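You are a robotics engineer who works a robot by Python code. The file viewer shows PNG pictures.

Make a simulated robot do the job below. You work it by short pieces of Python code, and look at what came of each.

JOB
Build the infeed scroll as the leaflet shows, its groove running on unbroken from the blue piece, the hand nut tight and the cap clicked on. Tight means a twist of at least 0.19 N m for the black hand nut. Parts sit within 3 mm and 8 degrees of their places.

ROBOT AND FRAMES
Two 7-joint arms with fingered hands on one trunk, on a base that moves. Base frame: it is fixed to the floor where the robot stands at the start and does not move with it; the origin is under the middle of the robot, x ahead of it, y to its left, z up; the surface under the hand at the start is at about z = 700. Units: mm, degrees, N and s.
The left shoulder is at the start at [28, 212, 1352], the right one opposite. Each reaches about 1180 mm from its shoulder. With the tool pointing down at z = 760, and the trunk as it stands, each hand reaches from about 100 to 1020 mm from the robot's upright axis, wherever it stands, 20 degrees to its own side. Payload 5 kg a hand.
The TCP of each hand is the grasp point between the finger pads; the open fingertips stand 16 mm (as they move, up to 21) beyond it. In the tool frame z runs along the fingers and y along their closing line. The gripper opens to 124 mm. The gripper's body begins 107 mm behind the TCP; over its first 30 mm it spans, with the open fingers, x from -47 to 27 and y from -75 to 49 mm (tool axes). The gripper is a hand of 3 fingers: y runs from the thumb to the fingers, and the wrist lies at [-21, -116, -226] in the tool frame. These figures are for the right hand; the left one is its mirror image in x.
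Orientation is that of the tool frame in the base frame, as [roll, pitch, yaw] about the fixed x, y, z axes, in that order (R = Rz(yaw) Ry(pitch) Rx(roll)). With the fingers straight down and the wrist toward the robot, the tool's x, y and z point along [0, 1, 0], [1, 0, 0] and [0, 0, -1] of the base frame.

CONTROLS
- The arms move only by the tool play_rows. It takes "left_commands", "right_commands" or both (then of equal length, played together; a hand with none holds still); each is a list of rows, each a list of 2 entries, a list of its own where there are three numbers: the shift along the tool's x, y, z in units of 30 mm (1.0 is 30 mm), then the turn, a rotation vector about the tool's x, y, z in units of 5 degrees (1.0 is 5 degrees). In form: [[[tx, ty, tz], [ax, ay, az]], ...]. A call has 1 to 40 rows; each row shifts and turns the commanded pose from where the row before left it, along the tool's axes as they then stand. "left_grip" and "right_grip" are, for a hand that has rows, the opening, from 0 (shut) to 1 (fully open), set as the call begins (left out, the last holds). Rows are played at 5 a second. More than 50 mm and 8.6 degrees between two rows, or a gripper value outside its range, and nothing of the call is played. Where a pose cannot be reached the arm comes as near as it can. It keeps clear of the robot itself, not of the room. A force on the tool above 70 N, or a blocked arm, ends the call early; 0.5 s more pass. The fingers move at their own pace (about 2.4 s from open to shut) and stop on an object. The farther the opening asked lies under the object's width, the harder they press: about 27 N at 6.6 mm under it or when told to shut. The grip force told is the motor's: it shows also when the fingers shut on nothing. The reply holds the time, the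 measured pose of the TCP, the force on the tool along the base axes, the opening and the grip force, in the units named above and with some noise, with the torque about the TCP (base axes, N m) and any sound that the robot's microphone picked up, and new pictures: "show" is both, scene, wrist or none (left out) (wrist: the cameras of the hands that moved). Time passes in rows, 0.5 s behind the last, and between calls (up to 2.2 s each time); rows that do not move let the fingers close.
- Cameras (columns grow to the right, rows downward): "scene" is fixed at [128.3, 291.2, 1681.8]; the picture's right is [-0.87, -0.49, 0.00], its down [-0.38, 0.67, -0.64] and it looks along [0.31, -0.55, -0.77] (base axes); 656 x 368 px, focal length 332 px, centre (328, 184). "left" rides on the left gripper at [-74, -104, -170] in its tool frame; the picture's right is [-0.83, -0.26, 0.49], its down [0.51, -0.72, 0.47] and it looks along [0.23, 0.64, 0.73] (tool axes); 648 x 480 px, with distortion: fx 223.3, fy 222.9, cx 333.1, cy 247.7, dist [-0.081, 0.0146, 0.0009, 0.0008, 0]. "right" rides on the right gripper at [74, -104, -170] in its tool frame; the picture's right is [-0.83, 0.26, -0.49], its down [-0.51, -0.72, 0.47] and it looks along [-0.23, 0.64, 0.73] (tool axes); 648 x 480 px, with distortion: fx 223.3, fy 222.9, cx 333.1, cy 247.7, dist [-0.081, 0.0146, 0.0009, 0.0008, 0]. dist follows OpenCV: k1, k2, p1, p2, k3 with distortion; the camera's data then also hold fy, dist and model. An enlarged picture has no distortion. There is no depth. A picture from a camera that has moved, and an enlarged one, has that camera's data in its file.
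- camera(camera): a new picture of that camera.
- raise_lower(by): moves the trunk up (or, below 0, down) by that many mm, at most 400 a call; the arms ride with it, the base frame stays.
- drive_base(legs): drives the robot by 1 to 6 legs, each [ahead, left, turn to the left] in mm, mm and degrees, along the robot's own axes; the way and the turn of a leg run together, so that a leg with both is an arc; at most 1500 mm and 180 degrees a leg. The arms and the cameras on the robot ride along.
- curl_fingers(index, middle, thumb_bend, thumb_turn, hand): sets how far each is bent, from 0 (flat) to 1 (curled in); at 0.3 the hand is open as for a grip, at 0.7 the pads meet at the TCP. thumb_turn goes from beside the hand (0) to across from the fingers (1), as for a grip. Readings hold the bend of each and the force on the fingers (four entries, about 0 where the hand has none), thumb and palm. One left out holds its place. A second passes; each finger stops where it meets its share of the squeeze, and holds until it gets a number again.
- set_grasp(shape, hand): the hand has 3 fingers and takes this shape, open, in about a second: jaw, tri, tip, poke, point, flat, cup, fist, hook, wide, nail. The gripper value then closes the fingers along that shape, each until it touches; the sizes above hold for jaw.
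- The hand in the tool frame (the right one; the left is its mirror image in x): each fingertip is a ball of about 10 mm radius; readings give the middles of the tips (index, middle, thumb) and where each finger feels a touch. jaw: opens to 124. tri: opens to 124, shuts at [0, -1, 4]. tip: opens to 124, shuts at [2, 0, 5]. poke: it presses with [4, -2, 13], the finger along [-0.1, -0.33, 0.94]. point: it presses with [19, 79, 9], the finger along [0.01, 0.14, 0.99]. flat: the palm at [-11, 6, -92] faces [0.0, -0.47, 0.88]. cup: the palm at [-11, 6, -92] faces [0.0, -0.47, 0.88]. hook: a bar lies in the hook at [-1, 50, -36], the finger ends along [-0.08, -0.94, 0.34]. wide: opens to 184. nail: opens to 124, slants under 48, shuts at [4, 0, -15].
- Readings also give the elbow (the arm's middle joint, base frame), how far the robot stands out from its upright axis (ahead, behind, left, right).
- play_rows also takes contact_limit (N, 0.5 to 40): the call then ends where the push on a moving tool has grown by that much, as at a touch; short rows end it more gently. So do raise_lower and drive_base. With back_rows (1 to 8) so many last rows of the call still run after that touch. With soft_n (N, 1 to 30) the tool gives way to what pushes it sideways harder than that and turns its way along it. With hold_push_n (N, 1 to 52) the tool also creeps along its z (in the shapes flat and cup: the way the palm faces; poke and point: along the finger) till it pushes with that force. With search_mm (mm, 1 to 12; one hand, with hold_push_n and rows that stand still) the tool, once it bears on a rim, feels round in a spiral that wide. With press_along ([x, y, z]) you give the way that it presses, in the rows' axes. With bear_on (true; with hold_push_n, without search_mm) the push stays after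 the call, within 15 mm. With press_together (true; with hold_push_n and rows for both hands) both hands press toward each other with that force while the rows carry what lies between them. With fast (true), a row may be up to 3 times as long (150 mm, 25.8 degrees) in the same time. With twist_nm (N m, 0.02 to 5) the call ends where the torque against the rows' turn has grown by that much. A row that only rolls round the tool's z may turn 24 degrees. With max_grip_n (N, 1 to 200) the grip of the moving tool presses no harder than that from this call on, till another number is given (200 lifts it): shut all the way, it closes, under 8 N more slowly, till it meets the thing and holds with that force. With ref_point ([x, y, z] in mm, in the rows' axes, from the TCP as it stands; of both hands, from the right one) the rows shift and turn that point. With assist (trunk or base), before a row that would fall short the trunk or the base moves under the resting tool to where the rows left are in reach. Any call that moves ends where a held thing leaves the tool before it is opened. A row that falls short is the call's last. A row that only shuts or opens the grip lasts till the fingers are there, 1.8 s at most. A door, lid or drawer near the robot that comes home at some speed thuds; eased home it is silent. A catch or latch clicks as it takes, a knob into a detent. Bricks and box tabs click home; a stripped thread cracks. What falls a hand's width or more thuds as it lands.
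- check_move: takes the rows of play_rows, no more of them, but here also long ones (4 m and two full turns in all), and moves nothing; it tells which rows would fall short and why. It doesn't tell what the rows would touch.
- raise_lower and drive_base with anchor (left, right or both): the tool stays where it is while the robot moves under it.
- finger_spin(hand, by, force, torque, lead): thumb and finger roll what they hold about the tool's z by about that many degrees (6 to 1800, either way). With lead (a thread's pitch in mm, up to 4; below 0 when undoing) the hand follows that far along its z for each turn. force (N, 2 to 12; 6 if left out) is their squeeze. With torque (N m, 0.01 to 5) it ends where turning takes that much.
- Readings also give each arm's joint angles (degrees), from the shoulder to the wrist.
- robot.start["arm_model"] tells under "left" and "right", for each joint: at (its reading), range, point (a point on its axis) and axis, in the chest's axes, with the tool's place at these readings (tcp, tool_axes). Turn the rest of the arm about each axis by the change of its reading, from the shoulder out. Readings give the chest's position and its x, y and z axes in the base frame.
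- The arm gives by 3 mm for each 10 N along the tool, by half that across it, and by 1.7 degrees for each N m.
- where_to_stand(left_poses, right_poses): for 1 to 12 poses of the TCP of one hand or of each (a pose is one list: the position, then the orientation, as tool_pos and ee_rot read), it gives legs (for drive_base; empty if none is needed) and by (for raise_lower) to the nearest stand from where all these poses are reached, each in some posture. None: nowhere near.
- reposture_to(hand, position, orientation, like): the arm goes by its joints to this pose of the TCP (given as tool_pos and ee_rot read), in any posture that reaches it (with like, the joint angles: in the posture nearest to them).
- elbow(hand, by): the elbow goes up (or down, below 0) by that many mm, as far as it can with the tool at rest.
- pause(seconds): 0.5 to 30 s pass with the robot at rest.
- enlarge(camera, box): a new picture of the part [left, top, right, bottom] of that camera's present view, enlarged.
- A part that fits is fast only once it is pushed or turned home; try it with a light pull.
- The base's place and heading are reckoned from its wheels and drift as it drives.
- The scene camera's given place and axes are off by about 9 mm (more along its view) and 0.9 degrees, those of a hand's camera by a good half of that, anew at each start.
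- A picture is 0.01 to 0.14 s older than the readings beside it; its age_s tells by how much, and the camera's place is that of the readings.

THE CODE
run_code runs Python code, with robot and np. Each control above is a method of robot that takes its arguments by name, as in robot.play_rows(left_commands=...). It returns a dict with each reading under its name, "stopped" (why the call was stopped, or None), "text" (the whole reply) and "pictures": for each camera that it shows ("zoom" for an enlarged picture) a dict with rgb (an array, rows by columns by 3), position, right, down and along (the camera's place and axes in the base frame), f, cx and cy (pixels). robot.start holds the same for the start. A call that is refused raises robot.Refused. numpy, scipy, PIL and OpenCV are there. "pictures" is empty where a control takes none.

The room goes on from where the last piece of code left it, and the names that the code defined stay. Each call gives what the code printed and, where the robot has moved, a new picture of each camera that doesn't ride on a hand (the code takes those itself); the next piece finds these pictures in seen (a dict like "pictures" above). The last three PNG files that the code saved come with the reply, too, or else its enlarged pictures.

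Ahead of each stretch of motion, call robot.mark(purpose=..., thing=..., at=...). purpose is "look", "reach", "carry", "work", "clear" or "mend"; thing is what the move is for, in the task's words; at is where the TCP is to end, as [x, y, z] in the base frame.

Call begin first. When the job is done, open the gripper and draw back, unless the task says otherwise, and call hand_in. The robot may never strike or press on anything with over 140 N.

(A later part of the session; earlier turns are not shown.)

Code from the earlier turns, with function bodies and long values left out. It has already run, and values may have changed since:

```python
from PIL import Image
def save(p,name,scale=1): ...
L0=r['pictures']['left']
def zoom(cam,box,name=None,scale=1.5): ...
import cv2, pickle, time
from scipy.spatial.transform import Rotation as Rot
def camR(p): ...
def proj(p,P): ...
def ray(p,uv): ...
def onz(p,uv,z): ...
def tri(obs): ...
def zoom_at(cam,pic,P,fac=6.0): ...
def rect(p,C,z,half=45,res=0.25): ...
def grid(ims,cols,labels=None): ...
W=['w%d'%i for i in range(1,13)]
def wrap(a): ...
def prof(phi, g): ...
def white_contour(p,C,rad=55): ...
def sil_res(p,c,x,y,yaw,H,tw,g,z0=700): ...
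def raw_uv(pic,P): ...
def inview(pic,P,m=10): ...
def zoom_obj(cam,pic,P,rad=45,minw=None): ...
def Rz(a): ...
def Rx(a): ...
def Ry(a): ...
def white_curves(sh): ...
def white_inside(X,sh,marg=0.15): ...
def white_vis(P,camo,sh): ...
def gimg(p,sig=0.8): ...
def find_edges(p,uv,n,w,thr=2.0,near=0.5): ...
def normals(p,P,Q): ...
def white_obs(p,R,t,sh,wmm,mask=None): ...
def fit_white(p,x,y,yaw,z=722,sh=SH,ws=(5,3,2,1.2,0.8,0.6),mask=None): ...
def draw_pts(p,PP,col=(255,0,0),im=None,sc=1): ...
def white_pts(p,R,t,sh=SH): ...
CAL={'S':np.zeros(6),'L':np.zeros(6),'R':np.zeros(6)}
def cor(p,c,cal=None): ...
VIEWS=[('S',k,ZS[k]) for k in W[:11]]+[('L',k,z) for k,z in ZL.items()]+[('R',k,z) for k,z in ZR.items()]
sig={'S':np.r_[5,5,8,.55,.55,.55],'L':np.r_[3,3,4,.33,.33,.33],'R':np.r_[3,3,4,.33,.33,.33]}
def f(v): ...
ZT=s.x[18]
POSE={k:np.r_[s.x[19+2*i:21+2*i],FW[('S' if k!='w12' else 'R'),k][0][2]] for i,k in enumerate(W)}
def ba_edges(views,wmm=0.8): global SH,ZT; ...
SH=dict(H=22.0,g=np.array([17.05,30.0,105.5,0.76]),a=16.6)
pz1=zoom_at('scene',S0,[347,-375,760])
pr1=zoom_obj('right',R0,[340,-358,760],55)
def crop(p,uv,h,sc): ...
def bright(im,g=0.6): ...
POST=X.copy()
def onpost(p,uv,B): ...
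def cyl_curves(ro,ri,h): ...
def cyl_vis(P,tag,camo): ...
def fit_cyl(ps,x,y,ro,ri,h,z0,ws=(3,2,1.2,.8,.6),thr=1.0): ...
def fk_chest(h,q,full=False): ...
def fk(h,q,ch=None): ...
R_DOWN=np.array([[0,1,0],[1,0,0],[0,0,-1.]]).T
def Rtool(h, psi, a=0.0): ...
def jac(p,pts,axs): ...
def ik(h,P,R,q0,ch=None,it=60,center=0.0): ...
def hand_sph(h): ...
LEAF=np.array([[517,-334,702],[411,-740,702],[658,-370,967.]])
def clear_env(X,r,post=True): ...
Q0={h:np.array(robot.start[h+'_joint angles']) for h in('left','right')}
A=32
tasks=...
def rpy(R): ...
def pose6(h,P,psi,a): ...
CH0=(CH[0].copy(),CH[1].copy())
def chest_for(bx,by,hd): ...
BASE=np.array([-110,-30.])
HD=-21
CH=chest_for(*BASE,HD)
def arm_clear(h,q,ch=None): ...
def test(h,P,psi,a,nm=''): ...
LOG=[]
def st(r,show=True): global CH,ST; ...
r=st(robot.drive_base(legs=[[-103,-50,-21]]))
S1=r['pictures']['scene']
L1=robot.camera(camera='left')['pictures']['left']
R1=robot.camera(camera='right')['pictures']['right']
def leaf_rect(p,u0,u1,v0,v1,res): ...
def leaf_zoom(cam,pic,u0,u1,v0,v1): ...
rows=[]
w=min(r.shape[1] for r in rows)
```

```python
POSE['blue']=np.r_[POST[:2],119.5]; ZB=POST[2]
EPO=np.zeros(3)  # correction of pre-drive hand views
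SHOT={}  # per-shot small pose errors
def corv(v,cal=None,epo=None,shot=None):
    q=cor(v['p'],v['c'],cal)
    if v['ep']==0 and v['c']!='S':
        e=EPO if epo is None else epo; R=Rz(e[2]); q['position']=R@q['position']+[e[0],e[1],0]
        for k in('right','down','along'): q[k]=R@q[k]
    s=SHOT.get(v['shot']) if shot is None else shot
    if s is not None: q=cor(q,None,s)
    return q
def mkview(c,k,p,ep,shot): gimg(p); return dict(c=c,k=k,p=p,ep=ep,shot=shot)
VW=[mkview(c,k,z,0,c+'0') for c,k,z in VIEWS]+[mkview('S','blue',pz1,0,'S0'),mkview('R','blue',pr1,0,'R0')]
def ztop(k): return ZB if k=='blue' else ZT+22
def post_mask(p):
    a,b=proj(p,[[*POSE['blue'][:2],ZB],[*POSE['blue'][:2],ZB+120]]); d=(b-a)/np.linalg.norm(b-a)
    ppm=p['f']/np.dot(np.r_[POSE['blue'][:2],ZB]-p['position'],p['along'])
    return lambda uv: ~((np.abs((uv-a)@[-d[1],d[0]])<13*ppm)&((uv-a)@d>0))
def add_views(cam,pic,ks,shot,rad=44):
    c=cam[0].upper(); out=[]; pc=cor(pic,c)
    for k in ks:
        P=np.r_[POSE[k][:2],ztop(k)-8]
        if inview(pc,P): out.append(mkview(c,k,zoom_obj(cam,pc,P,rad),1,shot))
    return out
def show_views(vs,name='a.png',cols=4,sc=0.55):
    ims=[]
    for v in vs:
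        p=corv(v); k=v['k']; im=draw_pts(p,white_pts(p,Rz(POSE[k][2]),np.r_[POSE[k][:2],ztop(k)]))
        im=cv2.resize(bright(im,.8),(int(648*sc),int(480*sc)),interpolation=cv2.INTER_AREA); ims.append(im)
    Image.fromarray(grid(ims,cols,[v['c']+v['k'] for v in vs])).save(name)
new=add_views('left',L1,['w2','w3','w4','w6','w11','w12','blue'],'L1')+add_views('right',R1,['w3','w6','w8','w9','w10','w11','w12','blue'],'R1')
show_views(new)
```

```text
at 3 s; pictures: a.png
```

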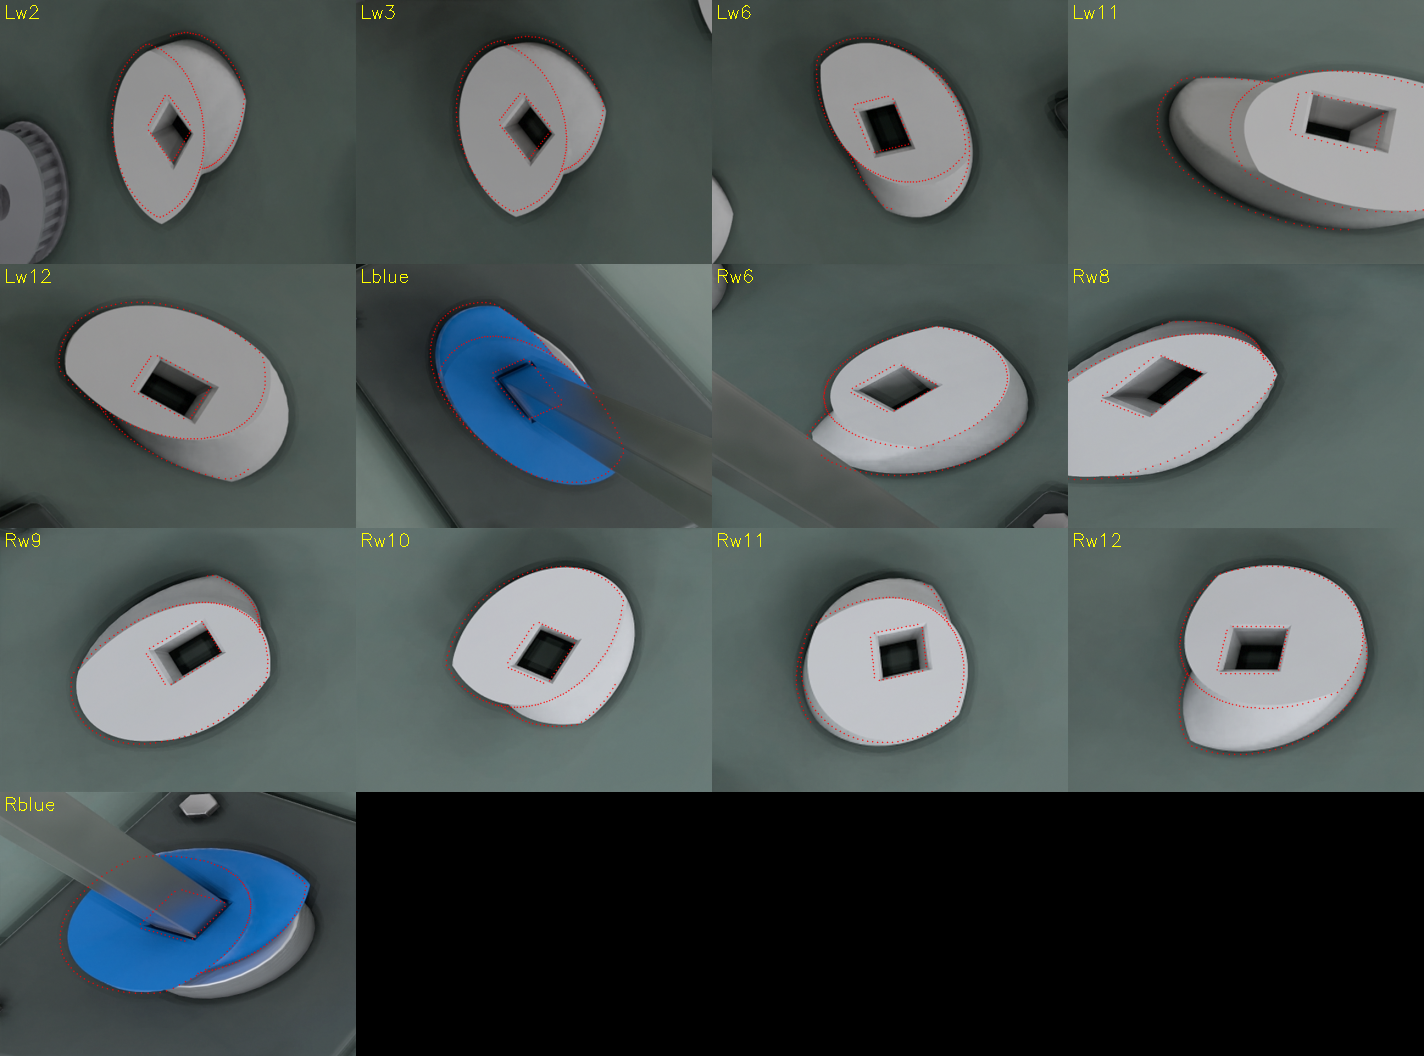

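```python
OBJ=W+['blue']
def lock(v,ws=(4,2.5,1.5,1,.7,.5)):
    p=corv(v); k=v['k']; m=post_mask(p) if k=='blue' else None
    u,e,n=fit_white(p,*POSE[k],z=ztop(k),sh=SH,ws=ws,mask=m)
    v['obs']=white_obs(p,Rz(u[2]),np.r_[u[:2],ztop(k)],SH,0.5,m); v['loc']=u; v['q']=(round(e,2),n)
    return v
for v in VW: lock(v,(1.5,1,.7,.5))
for v in new: lock(v); print(v['c'],v['k'],v['loc']-POSE[v['k']],v['q'])
VW+=new
from scipy.sparse import lil_matrix
EXTRA=[]
def ba(fit_shape=False,nfev=12):
    global ZT,ZB,EPO,SH
    shots=sorted({v['shot'] for v in VW if v['c']!='S'})
    no=len(OBJ); i0=28; i1=i0+3*no
    def unpack(x):
        sh=dict(H=22.,g=x[23:27],a=x[27])
        return {c:x[6*i:6*i+6] for i,c in enumerate('SLR')},x[18],x[19],x[20:23],sh,x[i0:i1].reshape(-1,3),x[i1:].reshape(-1,6)
    def vres(v,x,P):
        cal,zt,zb,epo,sh,ps,ss=unpack(x); idx,e,n,ppm=v['obs']; u=ps[OBJ.index(v['k'])]
        p=corv(v,cal[v['c']],epo,ss[shots.index(v['shot'])] if v['c']!='S' else None)
        return ((proj(p,P[idx]@Rz(u[2]).T+[u[0],u[1],zb if v['k']=='blue' else zt+22])-e)*n).sum(1)/ppm
    x=np.r_[CAL['S'],CAL['L'],CAL['R'],ZT,ZB,EPO,SH['g'],SH['a'],np.array([POSE[k] for k in OBJ]).ravel(),np.array([SHOT.get(s,np.zeros(6)) for s in shots]).ravel()]
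    mu=np.zeros(len(x)); sg=np.full(len(x),1e4); sg[:18]=np.r_[sig['S'],sig['L'],sig['R']]; mu[18]=700; sg[18]=10; sg[20:23]=[3,3,.3]
    mu[23:28]=x[23:28]; sg[23:28]=[1,1,3,.1,1] if fit_shape else 1e-4; mu[19]=x[19]; mu[i0:i1]=x[i0:i1]; sg[i1:]=np.tile([.15,.15,.15,.03,.03,.03],len(shots))
    for it in range(nfev):
        Hs=np.diag(1/sg**2); g=(x-mu)/sg**2; P=white_curves(unpack(x)[4])[0]; meds=[]
        for v in VW:
            ci='SLR'.index(v['c']); k=OBJ.index(v['k'])
            cols=list(range(6*ci,6*ci+6))+[19 if v['k']=='blue' else 18]+list(range(i0+3*k,i0+3*k+3))
            if v['c']!='S':
                j=shots.index(v['shot']); cols+=list(range(i1+6*j,i1+6*j+6))
                if v['ep']==0: cols+=[20,21,22]
            if fit_shape: cols+=[23,24,25,26,27]
            r=vres(v,x,P); J=np.zeros((len(r),len(cols)))
            for a,c in enumerate(cols):
                y=x.copy(); y[c]+=1e-3; J[:,a]=(vres(v,y,white_curves(unpack(y)[4])[0] if 23<=c<28 else P)-r)/1e-3
            sc=max(0.15,1.5*np.median(np.abs(r))); w=1/(1+(r/sc)**2)/(0.5 if v['c']!='S' else 0.7)**2
            Hs[np.ix_(cols,cols)]+=J.T@(J*w[:,None]); g[cols]+=J.T@(w*r); meds.append(np.median(np.abs(r)))
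        dx=-np.linalg.solve(Hs,g); x+=dx
        if np.abs(dx).max()<0.01: break
    cal,ZT,ZB,EPO,SH,ps,ss=unpack(x.copy()); CAL.update(cal)
    for i,k in enumerate(OBJ): POSE[k]=ps[i].copy()
    for i,s in enumerate(shots): SHOT[s]=ss[i].copy()
    sd=np.sqrt(np.diag(np.linalg.inv(Hs)))
    print('CAL',CAL,'\nsd',sd[:18],'\nZT %.2f+-%.2f ZB %.2f'%(ZT,sd[18],ZB),'EPO',EPO,'blue',POSE['blue'],sd[i1-3:i1],'med',np.round([np.median(meds),max(meds)],2),'it',it)
    return meds
m=ba(True); print(SH); print(SHOT)
```

```text
L w2 [-2.08  0.9  -0.05] (0.04, 187)
L w3 [-1.94  0.49 -0.06] (0.05, 187)
L w6 [-1.9   0.24 -0.02] (0.05, 198)
L w11 [-1.86 -1.85  1.02] (0.05, 188)
L w12 [-1.64 -0.34  0.2 ] (0.04, 184)
L blue [-1.5 -0.4  0.7] (0.04, 158)
R w6 [ 0.71 -0.75 -0.64] (0.07, 195)
R w8 [ 0.39 -0.6  -0.1 ] (0.05, 152)
R w9 [ 0.39 -0.99  0.1 ] (0.06, 183)
R w10 [ 0.19 -1.67  0.68] (0.05, 177)
R w11 [ 0.36 -1.62  0.6 ] (0.08, 197)
R w12 [ 0.82 -0.5  -0.03] (0.09, 222)
R blue [ 0.85 -1.09  0.59] (0.08, 158)
CAL {'S': array([-3.32,  8.24, -4.51, -0.41,  0.17,  0.62]), 'L': array([ 2.68,  0.08,  1.06,  0.05, -0.15, -0.26]), 'R': array([ 2.45, -2.49, -1.85, -0.58, -0.39, -0.1 ])} 
sd [2.79 2.22 3.02 0.04 0.12 0.14 2.03 1.98 2.5  0.11 0.1  0.13 2.07 2.09 2.59 0.1  0.09 0.13] 
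ZT 700.94+-2.82 ZB 754.92 EPO [-0.05  0.26  0.06] blue [ 337.14 -350.94  120.04] [2.16 2.01 0.28] med [0.06 0.18] it 5
{'H': 22.0, 'g': array([ 17.08,  30.05, 105.68,   0.76]), 'a': np.float64(16.764246411411907)}
{'L0': array([-0.05, -0.05, -0.27, -0.04,  0.03, -0.  ]), 'L1': array([ 0.06,  0.05,  0.27,  0.04, -0.03,  0.  ]), 'R0': array([-0.04, -0.08,  0.12,  0.01,  0.03,  0.03]), 'R1': array([ 0.05,  0.07, -0.12, -0.01, -0.04, -0.03])}
at 3 s; pictures: none, as the robot has not moved
```

```python
def sg(h): return 1 if h=='right' else -1
def R6(h,v): return Rot.from_euler('ZXY',[v[3],sg(h)*v[4],v[5]],degrees=True).as_matrix()@R_DOWN
def to6(h,P,R):
    e=Rot.from_matrix(R@R_DOWN.T).as_euler('ZXY',degrees=True); return np.r_[P,e[0],sg(h)*e[1],e[2]]
def tool(h,r=None):
    r=r or ST; return np.array(r[h+'_tool_pos'],float),Rot.from_euler('xyz',r[h+'_ee_rot'],degrees=True).as_matrix()
def cur6(h): return to6(h,*tool(h))
def curve(V,blend):
    V=[np.array(v,float) for v in V]; sc=np.r_[1,1,1,5.6,5.6,5.6]; out=[V[0]]
    if np.isscalar(blend): blend=[blend]*(len(V)-2)
    def line(a,b): return list(a+(b-a)*np.linspace(0,1,60)[1:,None])
    for i in range(1,len(V)-1):
        a,b,c=V[i-1],V[i],V[i+1]; la=np.linalg.norm((a-b)*sc); lc=np.linalg.norm((c-b)*sc)
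        p=b+(a-b)*min(blend[i-1]/la,0.5 if i>1 else 0.9); q=b+(c-b)*min(blend[i-1]/lc,0.5 if i<len(V)-2 else 0.9)
        out+=line(out[-1],p); t=np.linspace(0,1,60)[1:,None]; out+=list((1-t)**2*p+2*t*(1-t)*b+t*t*q)
    out+=line(out[-1],V[-1]); return np.array(out)
def plan(h,wps,blend=80,vmax=45,wmax=8,ein=2.0,eout=3.0,start=None,n=None):
    s6=cur6(h) if start is None else np.array(start,float)
    wps=[np.r_[w,np.zeros(6-len(w))] for w in wps]
    C=curve([s6]+wps,blend)
    Rr=Rot.from_euler('ZXY',C[:,3:]*[1,sg(h),1],degrees=True)
    ds=np.maximum(np.linalg.norm(np.diff(C[:,:3],axis=0),axis=1)/vmax,np.degrees((Rr[1:]*Rr[:-1].inv()).magnitude())/wmax)+1e-9
    S=np.r_[0,np.cumsum(ds)]; L=S[-1]
    N=1
    while True:
        t=np.arange(N)+0.5; vel=np.minimum(1,np.minimum(t/max(ein,1e-3),(N-t)/max(eout,1e-3)))
        if vel.sum()>=L and (n is None or N>=n): break
        N+=1
    s=np.cumsum(vel)/vel.sum()*L
    return np.vstack([s6,np.array([np.interp(s,S,C[:,j]) for j in range(6)]).T])
def rows_of(h,T):
    rows=[]
    for a,b in zip(T[:-1],T[1:]):
        Ra,Rb=R6(h,a),R6(h,b)
        rows.append([[float(x) for x in Ra.T@(b[:3]-a[:3])/30],[float(x) for x in Rot.from_matrix(Ra.T@Rb).as_rotvec(degrees=True)/5]])
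    return rows
def fing_sph(h,op):
    y=op/2+10
    S=np.array([(0,y,8,10),(0,-y,8,10),(2,y+12,-20,13),(0,-y-10,-20,16),(5,y/2+42,-50,14),(0,-y/2-42,-50,22),(-13,-4,-55,11),(-15,25,-35,13),(8,45,-88,22),(-25,45,-88,22),(5,5,-115,24),(-25,5,-115,24),(3,-35,-135,26),(-25,-35,-135,26),(0,-55,-85,28)],float)
    if h=='left': S[:,0]*=-1
    return S
def simcheck(h,T,op=70,verbose=True):
    q=np.array(ST[h+'_joint angles'],float); worst={}; emax=0
    for i,v in enumerate(T):
        R=R6(h,v); q,e=ik(h,v[:3],R,q,it=8,center=1); q,e=ik(h,v[:3],R,q); emax=max(emax,e)
        d=arm_clear(h,q); S=fing_sph(h,op); d.update({'f_'+k:x for k,x in clear_env(S[:,:3]@R.T+v[:3],S[:,3]).items()})
        for k,x in d.items():
            if k not in worst or x<worst[k][0]: worst[k]=(int(x),i)
    if verbose: print('rows',len(T)-1,'ikerr %.0f'%emax,'q',q.round(0),{k:x for k,x in worst.items() if x[0]<70})
    return worst
def check(h,T,op=70):
    simcheck(h,T,op); r=robot.check_move(**{h+'_commands':rows_of(h,T)[:40]}); print(r['text'])
def brief(h,r=None):
    r=r or ST
    print(h,'t',r['time_s'],'stop',r['stopped'],'pose',to6(h,*tool(h,r)),'F',r[h+'_force'],'Tq',r[h+'_torque'],'open',r[h+'_opening'],'grip',r[h+'_grip_force'])
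    print('   tips',r[h+'_fingertips'],'ff',r[h+'_finger forces'],'q',r[h+'_joint angles'],'elb',r[h+'_elbow'],'chest',r['chest position'])
    known=('time_s','left_','right_','trunk','robot x','stands','chest')
    for l in r['text'].split('\n'):
        if not l.startswith(known) or 'touch' in l or 'mean' in l: print('   >>',l)
def play(h,T,grip=None,show=True,**kw):
    a={h+'_commands':rows_of(h,T)}
    if grip is not None: a[h+'_grip']=float(grip)
    r=st(robot.play_rows(**a,**kw))
    if show: brief(h)
    return r
print(cur6('left'),cur6('right'))
k='w8'; print(POSE[k])
T=plan('left',[[400,-170,1010,-19,16],[232,-275,800,-17,A]],blend=250)
check('left',T,90); print(T.round(0))
```

```text
[ 537.9 -291.3 1118.1  -21.1   -0.     0.1] [ 252.1 -713.6 1204.7  -21.1    0.    -0. ]
[ 225.67 -296.76 -159.76]
rows 13 ikerr 0 q [ 20.  30. -59. 125.  -8. -63.  85.] {'body': (45, 13), 'f_post': (52, 12)}
every row is in reach
left fingertips at the last pose, as now bent (base frame): [[296.0, -297.0, 796.0], [241.0, -234.0, 840.0], [163.0, -255.0, 797.0]]
[[ 538. -291. 1118.  -21.   -0.    0.]
 [ 531. -285. 1112.  -21.    1.    0.]
 [ 509. -267. 1095.  -21.    3.    0.]
 [ 479. -246. 1070.  -20.    7.    0.]
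 [ 448. -231. 1042.  -20.   10.    0.]
 [ 416. -222. 1011.  -19.   14.    0.]
 [ 385. -218.  980.  -19.   17.    0.]
 [ 355. -220.  947.  -19.   20.    0.]
 [ 326. -227.  914.  -18.   23.    0.]
 [ 298. -237.  881.  -18.   26.    0.]
 [ 271. -251.  849.  -17.   28.    0.]
 [ 249. -264.  822.  -17.   30.    0.]
 [ 236. -272.  805.  -17.   32.    0.]
 [ 232. -275.  800.  -17.   32.    0.]]
at 3 s; pictures: scene
```

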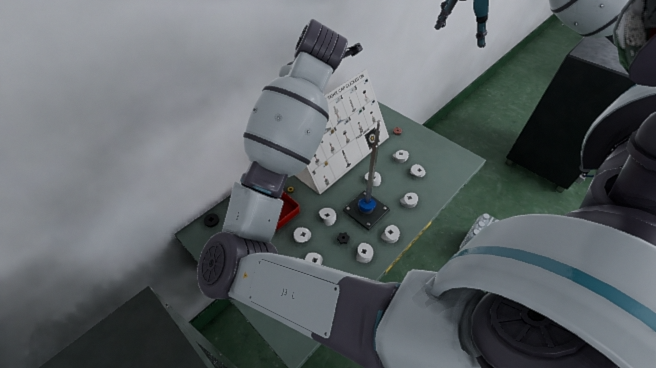

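```python
robot.mark(purpose='reach',thing='white scroll piece 1',at=[232,-275,800])
r=play('left',T,grip=0.55,show=True)
L2=robot.camera(camera='left')['pictures']['left']; save(L2,'a.png',2)
new=add_views('left',L2,['w6','w7','w8','w9','w10','w11','w12','blue'],'L2'); show_views(new,'b.png')
```

```text
left t 5.4 stop stopped in row 6 (left hand): the arm was blocked (forearm on something outside); the commanded pose is now the measured one pose [ 432.1 -237.6 1037.6  -19.5   11.3   -0.6] F [-0.3, -1.1, -1.1] Tq [-0.01, -0.01, 0.0] open 38.3 grip 19.4
   tips [[-1.0, 21.0, 1.6], [12.8, -4.1, -69.8], [-0.8, -21.3, 1.2]] ff [0.0, 0.0, 0.0, 0.0, 0.0, 0.0] q [50.2, 27.5, -44.8, 128.2, 23.6, -99.6, 63.4] elb [325.8, 241.4, 1020.3] chest [-104.5, -34.2, 1357.1]
   >> left joints allow a turn about the tool's z of: [250.0, -20.0]
   >> the left forearm leant on something, up to 57 N
   >> stops so far: 1
   >> stopped in row 6 (left hand): the arm was blocked (forearm on something outside); the commanded pose is now the measured one
at 6 s; pictures: scene, a.png, b.png
```

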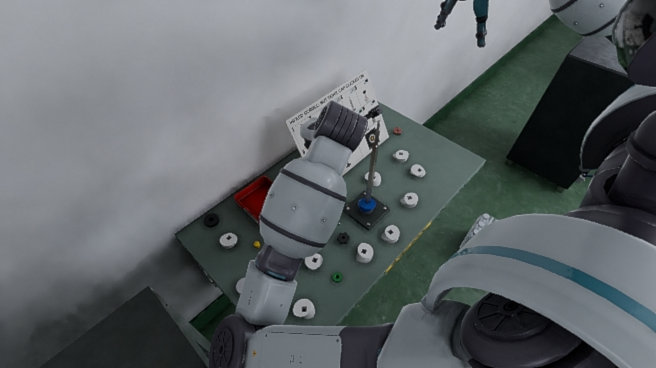

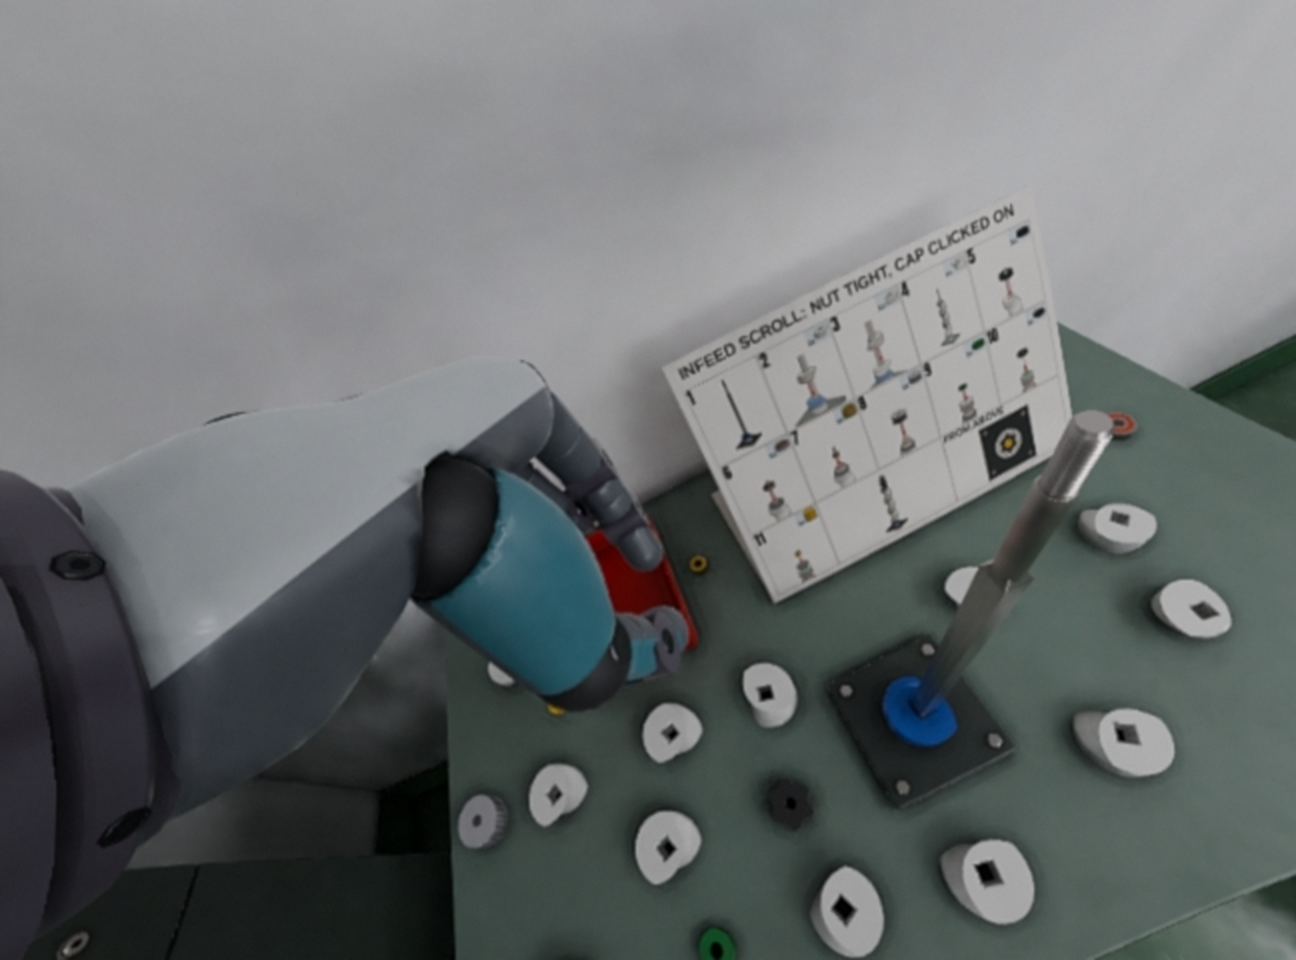

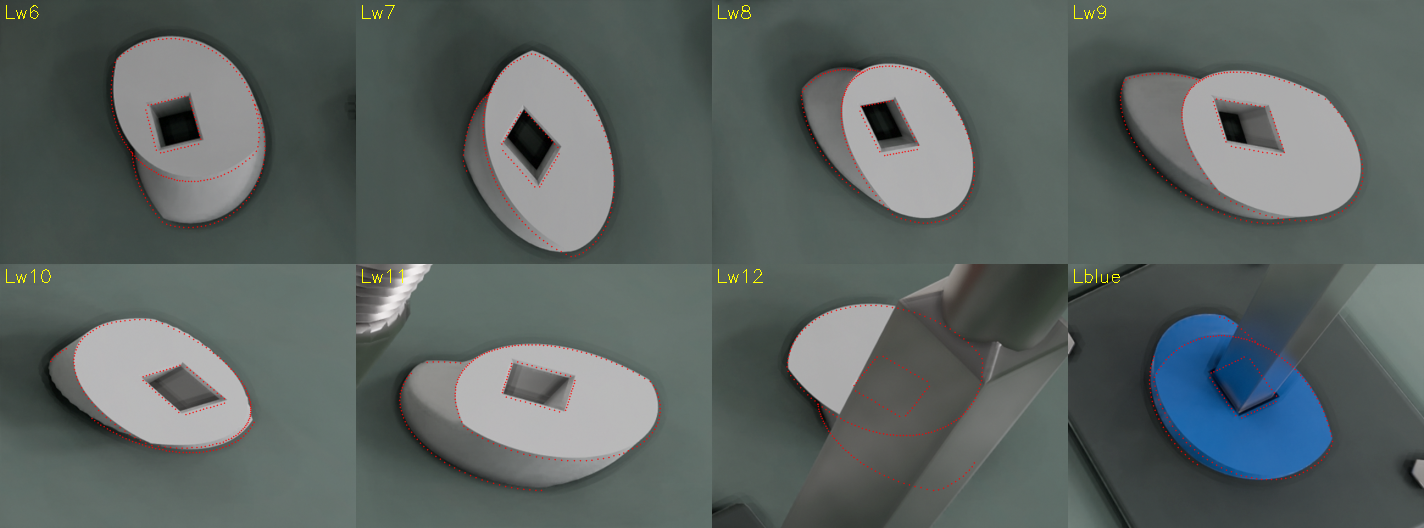

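```python
print(r['text'])
rr=robot.camera(camera='scene'); print(rr.keys()); S2=rr['pictures']['scene']
Image.fromarray(bright(cv2.resize(S2['rgb'],None,fx=2,fy=2,interpolation=cv2.INTER_CUBIC),.6)).save('a.png')
Image.fromarray(bright(cv2.resize(L0['rgb'],None,fx=2,fy=2,interpolation=cv2.INTER_CUBIC),.5)).save('b.png')
Image.fromarray(bright(cv2.resize(L2['rgb'],None,fx=2,fy=2,interpolation=cv2.INTER_CUBIC),.5)).save('c.png')
```

```text
time_s: 5.4
left_tool_pos: [432.1, -237.6, 1037.6]
left_ee_rot: [179.4, 11.3, 70.5]
left_force: [-0.3, -1.1, -1.1]
left_torque: [-0.01, -0.01, 0.0]
left_opening: 38.3
left_grip_force: 19.4
left_shape: tip
left_bend: [0.64, 1.0, 0.57, 1.0]
left_finger forces: [0.0, 0.0, 0.0, 0.0, 0.0, 0.0]
left_fingertips: [[-1.0, 21.0, 1.6], [12.8, -4.1, -69.8], [-0.8, -21.3, 1.2]]
left_joint angles: [50.2, 27.5, -44.8, 128.2, 23.6, -99.6, 63.4]
left_elbow: [325.8, 241.4, 1020.3]
right_tool_pos: [251.8, -713.4, 1205.2]
right_ee_rot: [180.0, 0.0, 68.9]
right_force: [-0.7, 0.1, -0.3]
right_torque: [0.02, -0.02, -0.02]
right_opening: 123.8
right_grip_force: 0.0
right_shape: jaw
right_bend: [0.3, 0.3, 0.3, 0.97]
right_finger forces: [0.0, 0.1, 0.1, 0.1, 0.1, 0.1]
right_fingertips: [[9.8, 70.5, 3.6], [-16.7, 71.5, 4.5], [0.3, -71.7, 2.0]]
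right_joint angles: [29.6, 74.1, 5.2, 116.3, 69.3, -82.5, 24.1]
right_elbow: [-265.4, -697.6, 1239.3]
left joints allow a turn about the tool's z of: [250.0, -20.0]
the left forearm leant on something, up to 57 N
trunk travel left (down, up): [-535.0, 29.0]
robot x, y, heading: [-111.5, -32.3, -21.2]
stands out: [681.0, 260.0, 501.0, 762.0]
chest position: [-104.5, -34.2, 1357.1]
chest axes: [[0.9078, -0.35, -0.2313], [0.3599, 0.933, 0.0007], [0.2155, -0.0838, 0.9729]]
stops so far: 1
stopped in row 6 (left hand): the arm was blocked (forearm on something outside); the commanded pose is now the measured one
dict_keys(['stopped', 'text', 'taken', 'pictures'])
at 6 s; pictures: a.png, b.png, c.png
```

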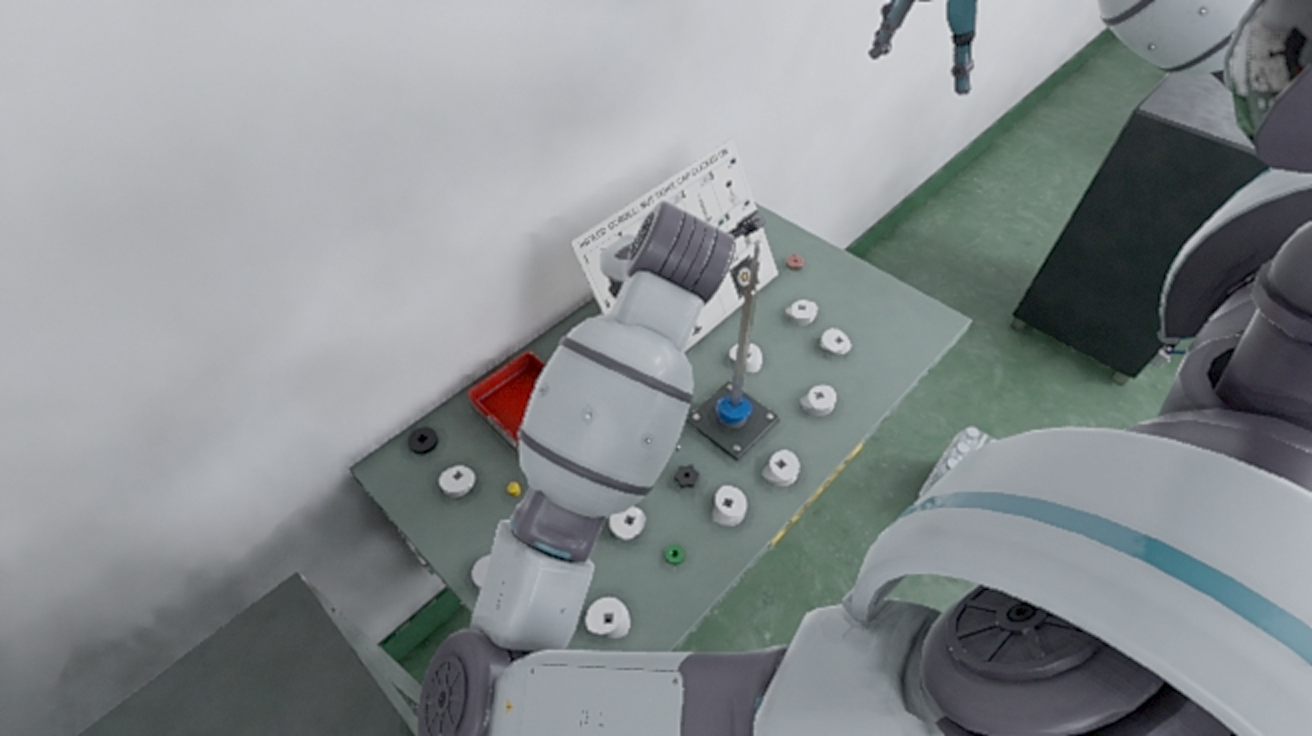

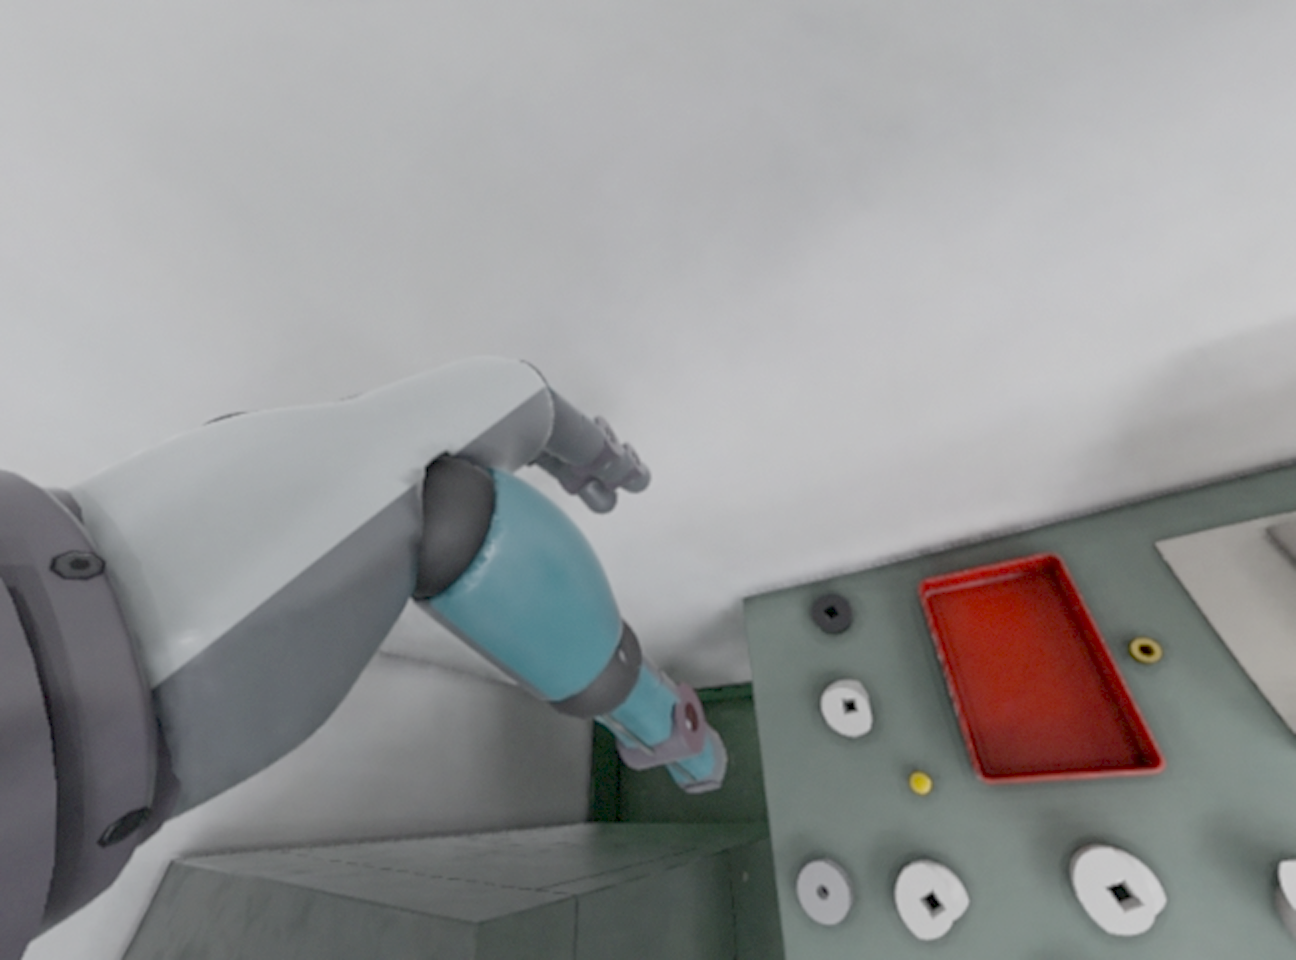

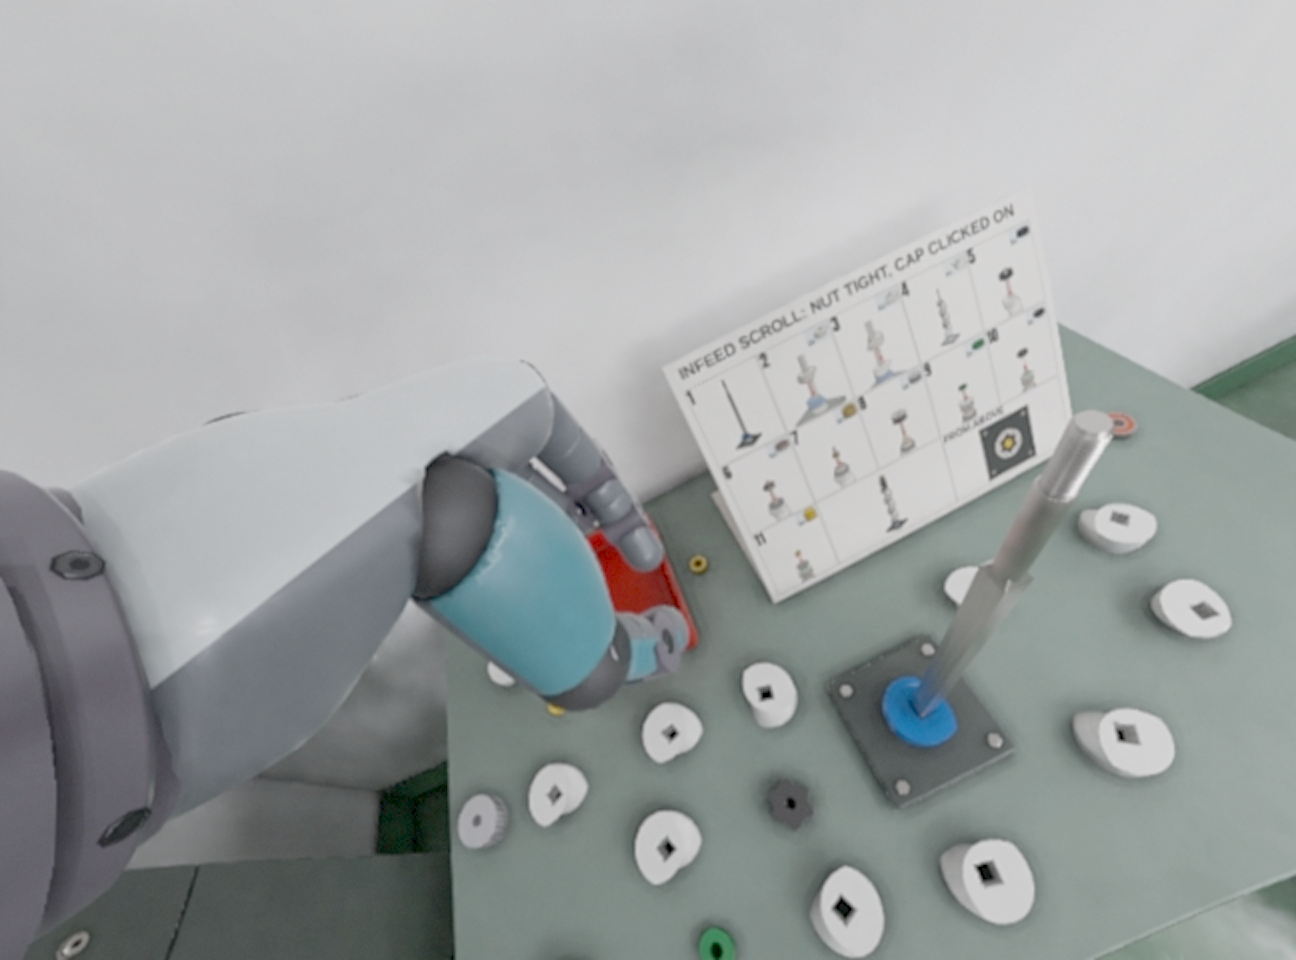

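```python
Sc=cor(S2,'S'); Lc=cor(L0,'L'); L2c=cor(L2,'L')
X,e=tri([(Sc,np.array([299,573])/2),(Lc,np.array([178,860])/2)]); print(X,e); zc=X[2]
print('front corner',onz(Lc,np.array([478,920])/2,zc), 'edges',onz(Lc,np.array([[122,958],[474,958]])/2,zc))
print('scene edges',onz(Sc,np.array([[80,734],[418,734],[360,655]])/2,zc))
print('floor',onz(Lc,np.array([[588,822],[768,828],[592,720],[750,686]])/2,0),onz(L2c,np.array([[377,852],[447,852],[380,795]])/2,0))
print('L2 edge',onz(L2c,np.array([[100,868],[447,852]])/2,zc))
print('right cab',onz(Sc,np.array([[1018,325],[1122,380]])/2,0))
print(fk('left',ST['left_joint angles'])[2], fk('left',ST['left_joint angles'])[0])
zz=zoom('scene',[120,250,330,368],None); Image.fromarray(bright(cv2.resize(zz['rgb'],None,fx=2,fy=2,interpolation=cv2.INTER_CUBIC),.6)).save('a.png')
```

```text
[ 592.65  255.68 1131.95] [74.82614335792985, 74.8261433579301]
front corner [[ 597.62   91.65 1131.95]] edges [[ 634.84  412.73 1131.95]
 [ 586.99   94.13 1131.95]]
scene edges [[ 548.27  421.14 1131.95]
 [ 329.8   300.52 1131.95]
 [ 407.72  280.21 1131.95]]
floor [[ 770.29  907.17    0.  ]
 [ 612.59  370.2     0.  ]
 [1048.51  833.21    0.  ]
 [ 943.59  284.18    0.  ]] [[ 973.04  879.4     0.  ]
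 [ 840.09  664.19    0.  ]
 [1119.58  839.31    0.  ]]
L2 edge [[ 410.68  -81.36 1131.95]
 [ 354.49 -176.71 1131.95]]
right cab [[ -203.13 -1651.37     0.  ]
 [ -537.91 -1562.02     0.  ]]
[[ -40.31   78.13 1352.56]
 [ -10.15  156.32 1352.62]
 [  84.91  190.79 1250.77]
 [ 324.24  240.3  1018.97]
 [ 349.97  111.82 1082.88]
 [ 341.81 -135.21 1253.49]
 [ 370.54 -154.53 1210.69]] [ 431.2  -236.12 1037.68]
at 6 s; pictures: a.png
```

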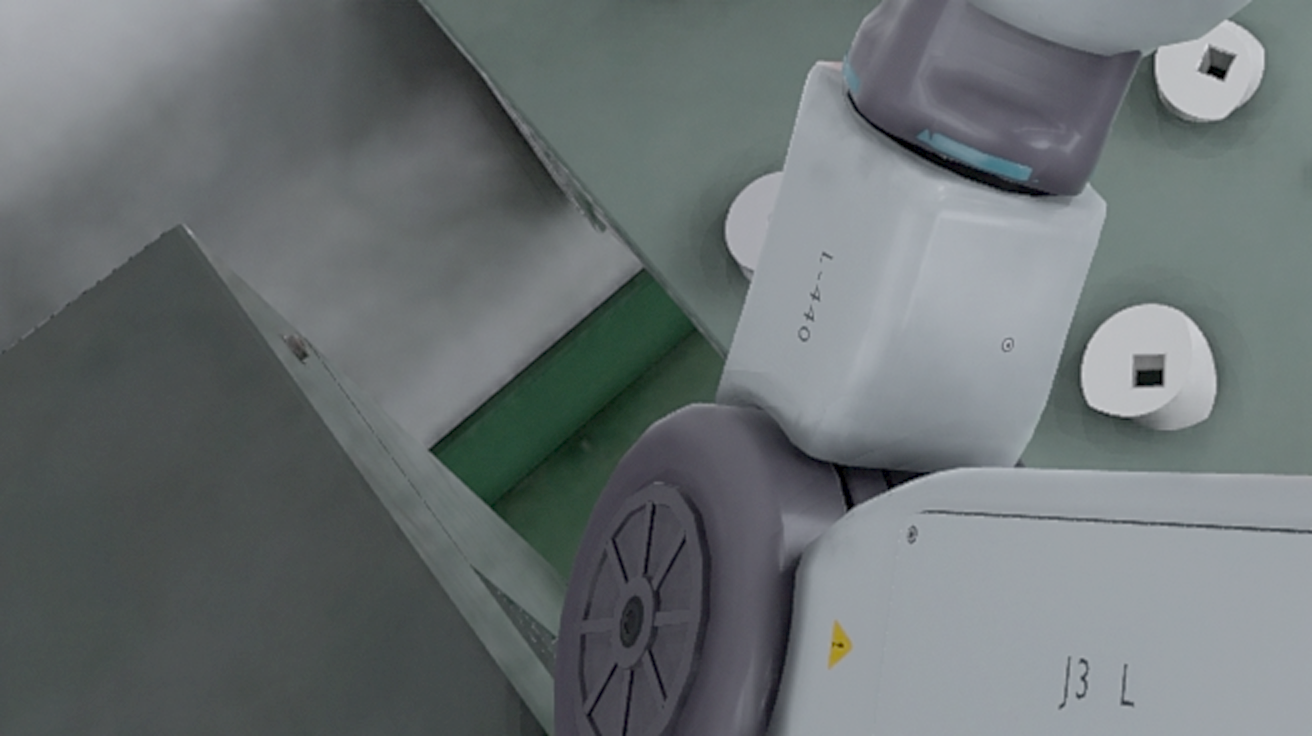

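```python
X,e=tri([(Sc,np.array([299,573])/2),(Lc,np.array([478,920])/2)]); print(X,e); zc=X[2]
print('far corner',onz(Lc,np.array([178,860])/2,zc), 'edges',onz(Lc,np.array([[122,958],[474,958]])/2,zc))
print('scene edges',onz(Sc,np.array([[80,734],[418,734],[360,655]])/2,zc))
zl=zoom('left',[0,400,260,480],None); Image.fromarray(bright(cv2.resize(zl['rgb'],None,fx=2,fy=2,interpolation=cv2.INTER_CUBIC),.5)).save('a.png')
zq=zoom('right',[0,200,200,480],None); Image.fromarray(bright(cv2.resize(zq['rgb'],None,fx=2,fy=2,interpolation=cv2.INTER_CUBIC),.6)).save('b.png')
print(L2['position'])
```

```text
[597.95 245.78 995.33] [2.132693613363532, 2.1326936133634713]
far corner [[749.46 809.25 995.33]] edges [[670.02 855.42 995.33]
 [579.48 252.56 995.33]]
scene edges [[653.37 451.12 995.33]
 [380.44 300.43 995.33]
 [477.79 275.06 995.33]]
[ 318.8 -237.8 1218.8]
at 6 s; pictures: a.png, b.png
```

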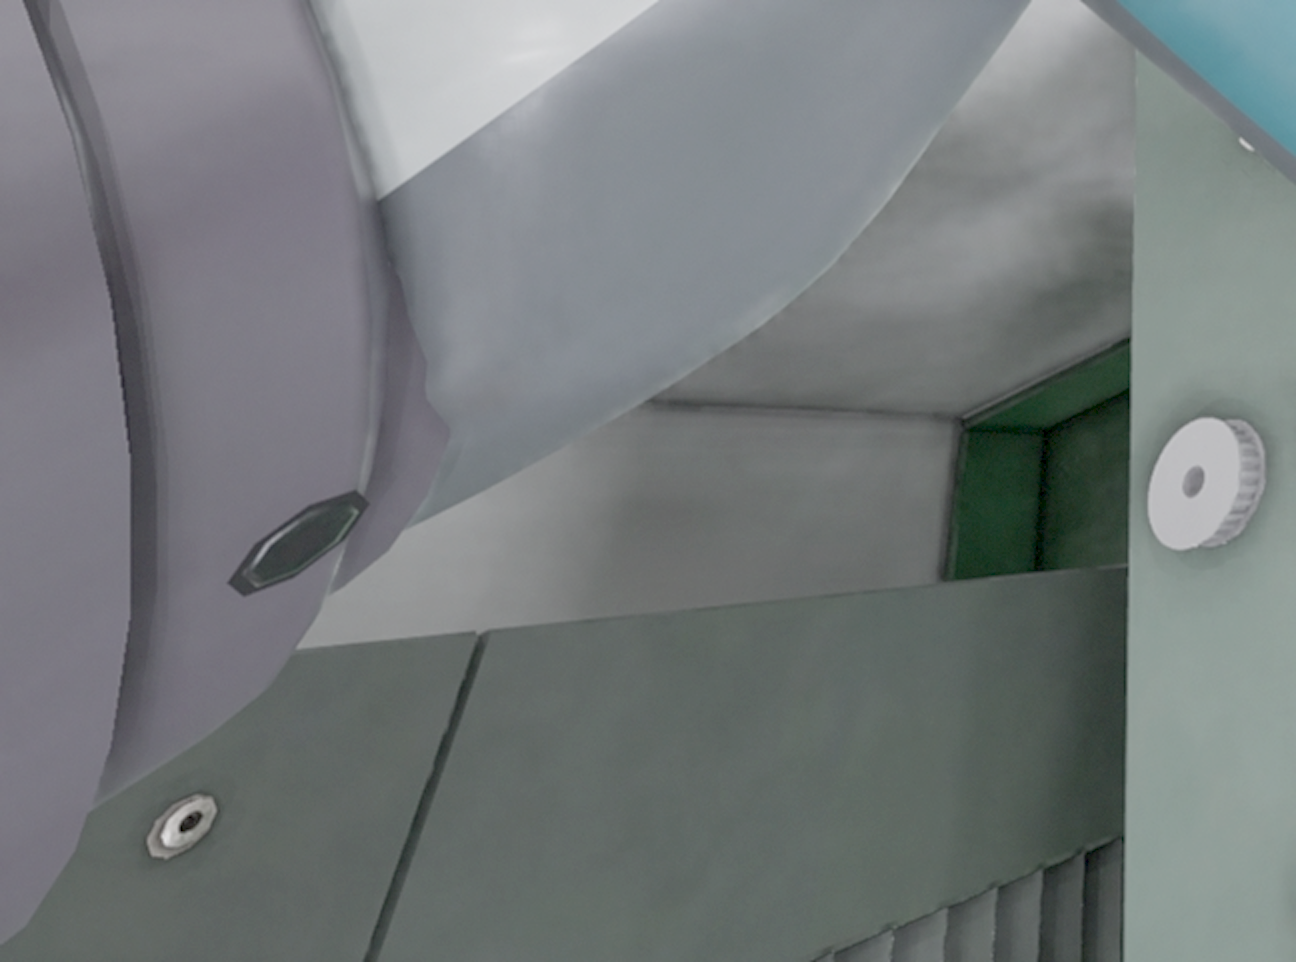

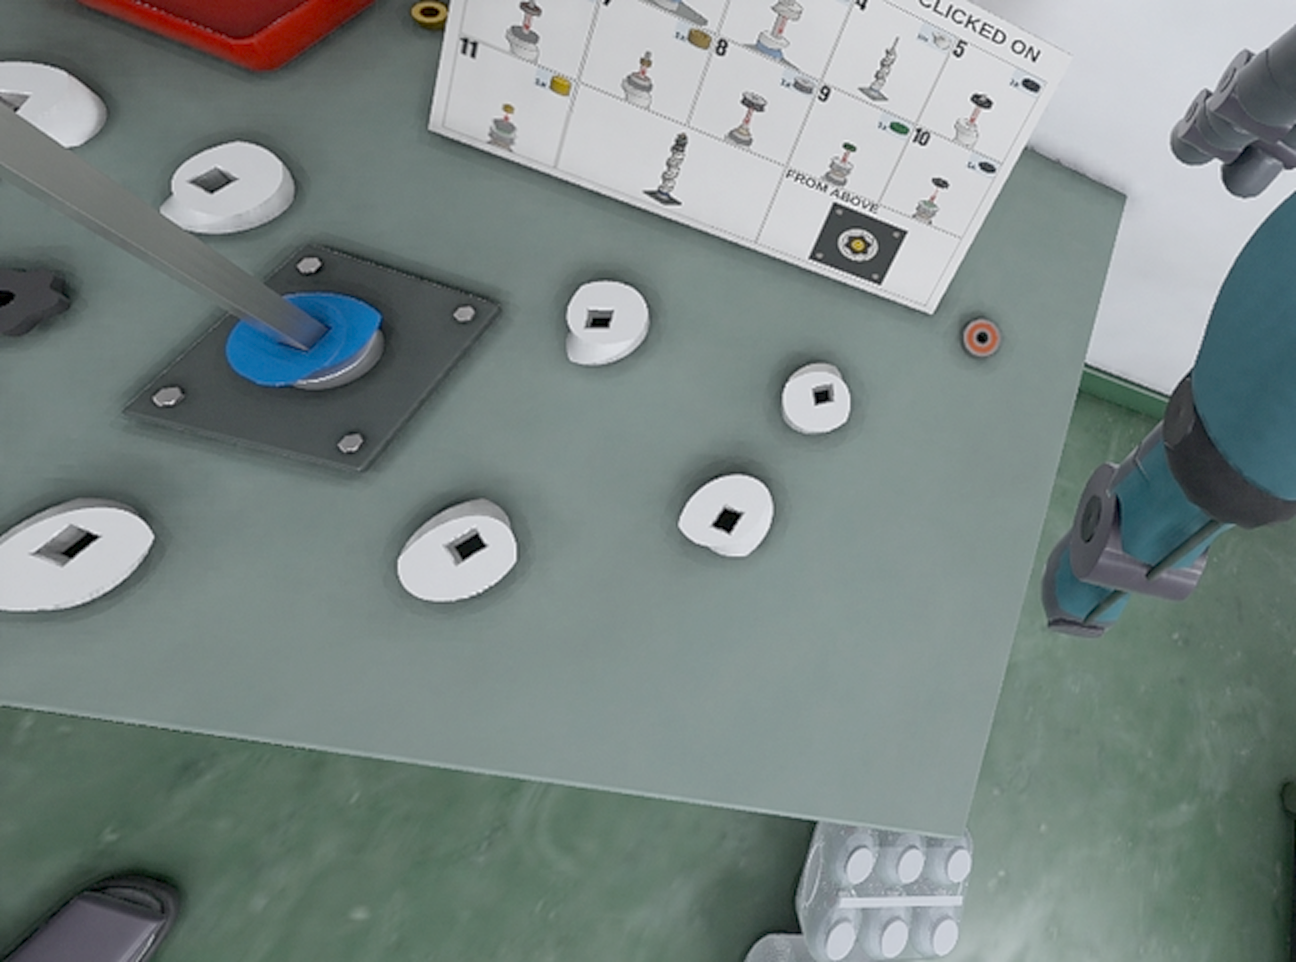

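```python
EN=np.array([.968,-.252,0]); EM=np.array([.252,.968,0])
_ce=clear_env
def clear_env(X,r,post=True):
    d=_ce(X,r,post)
    dm=np.maximum(388-X@EM,0); dz=np.maximum(X[:,2]-1000,0); dn=np.maximum(X@EN-520,0)
    d['cab']=(np.sqrt(dm**2+dz**2+dn**2)-r).min(); return d
rr=robot.check_move(left_commands=[[[0,0,-1],[0,0,0]]]); print(rr)
q=np.array(LOG[0]['left_joint angles'],float); ch=(np.array(LOG[0]['chest position']),np.array(LOG[0]['chest axes']).T)
for cen in (0,1):
    q=np.array(LOG[0]['left_joint angles'],float)
    for v in list(T[:5])+[cur6('left')]:
        q,e=ik('left',v[:3],R6('left',v),q,ch,it=8,center=cen); q,e=ik('left',v[:3],R6('left',v),q,ch)
    print(q,fk('left',q,ch)[2][3])
print(ST['left_joint angles'],ST['left_elbow'])
```

```text
{'stopped': None, 'text': 'every row is in reach\nleft fingertips at the last pose, as now bent (base frame): [[474.0, -246.0, 1063.0], [437.0, -206.0, 1121.0], [393.0, -217.0, 1063.0]]', 'every row is in reach': '', 'left fingertips at the last pose, as now bent (base frame)': [[474.0, -246.0, 1063.0], [437.0, -206.0, 1121.0], [393.0, -217.0, 1063.0]], 'pictures': {}}
[ 50.64  27.56 -45.16 128.04  23.72 -99.59  63.56] [ 326.41  239.3  1020.12]
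[ 53.79  30.13 -48.85 128.04  25.91 -97.9   67.27] [ 343.08  252.14 1041.63]
[50.2, 27.5, -44.8, 128.2, 23.6, -99.6, 63.4] [325.8, 241.4, 1020.3]
at 6 s; pictures: scene
```

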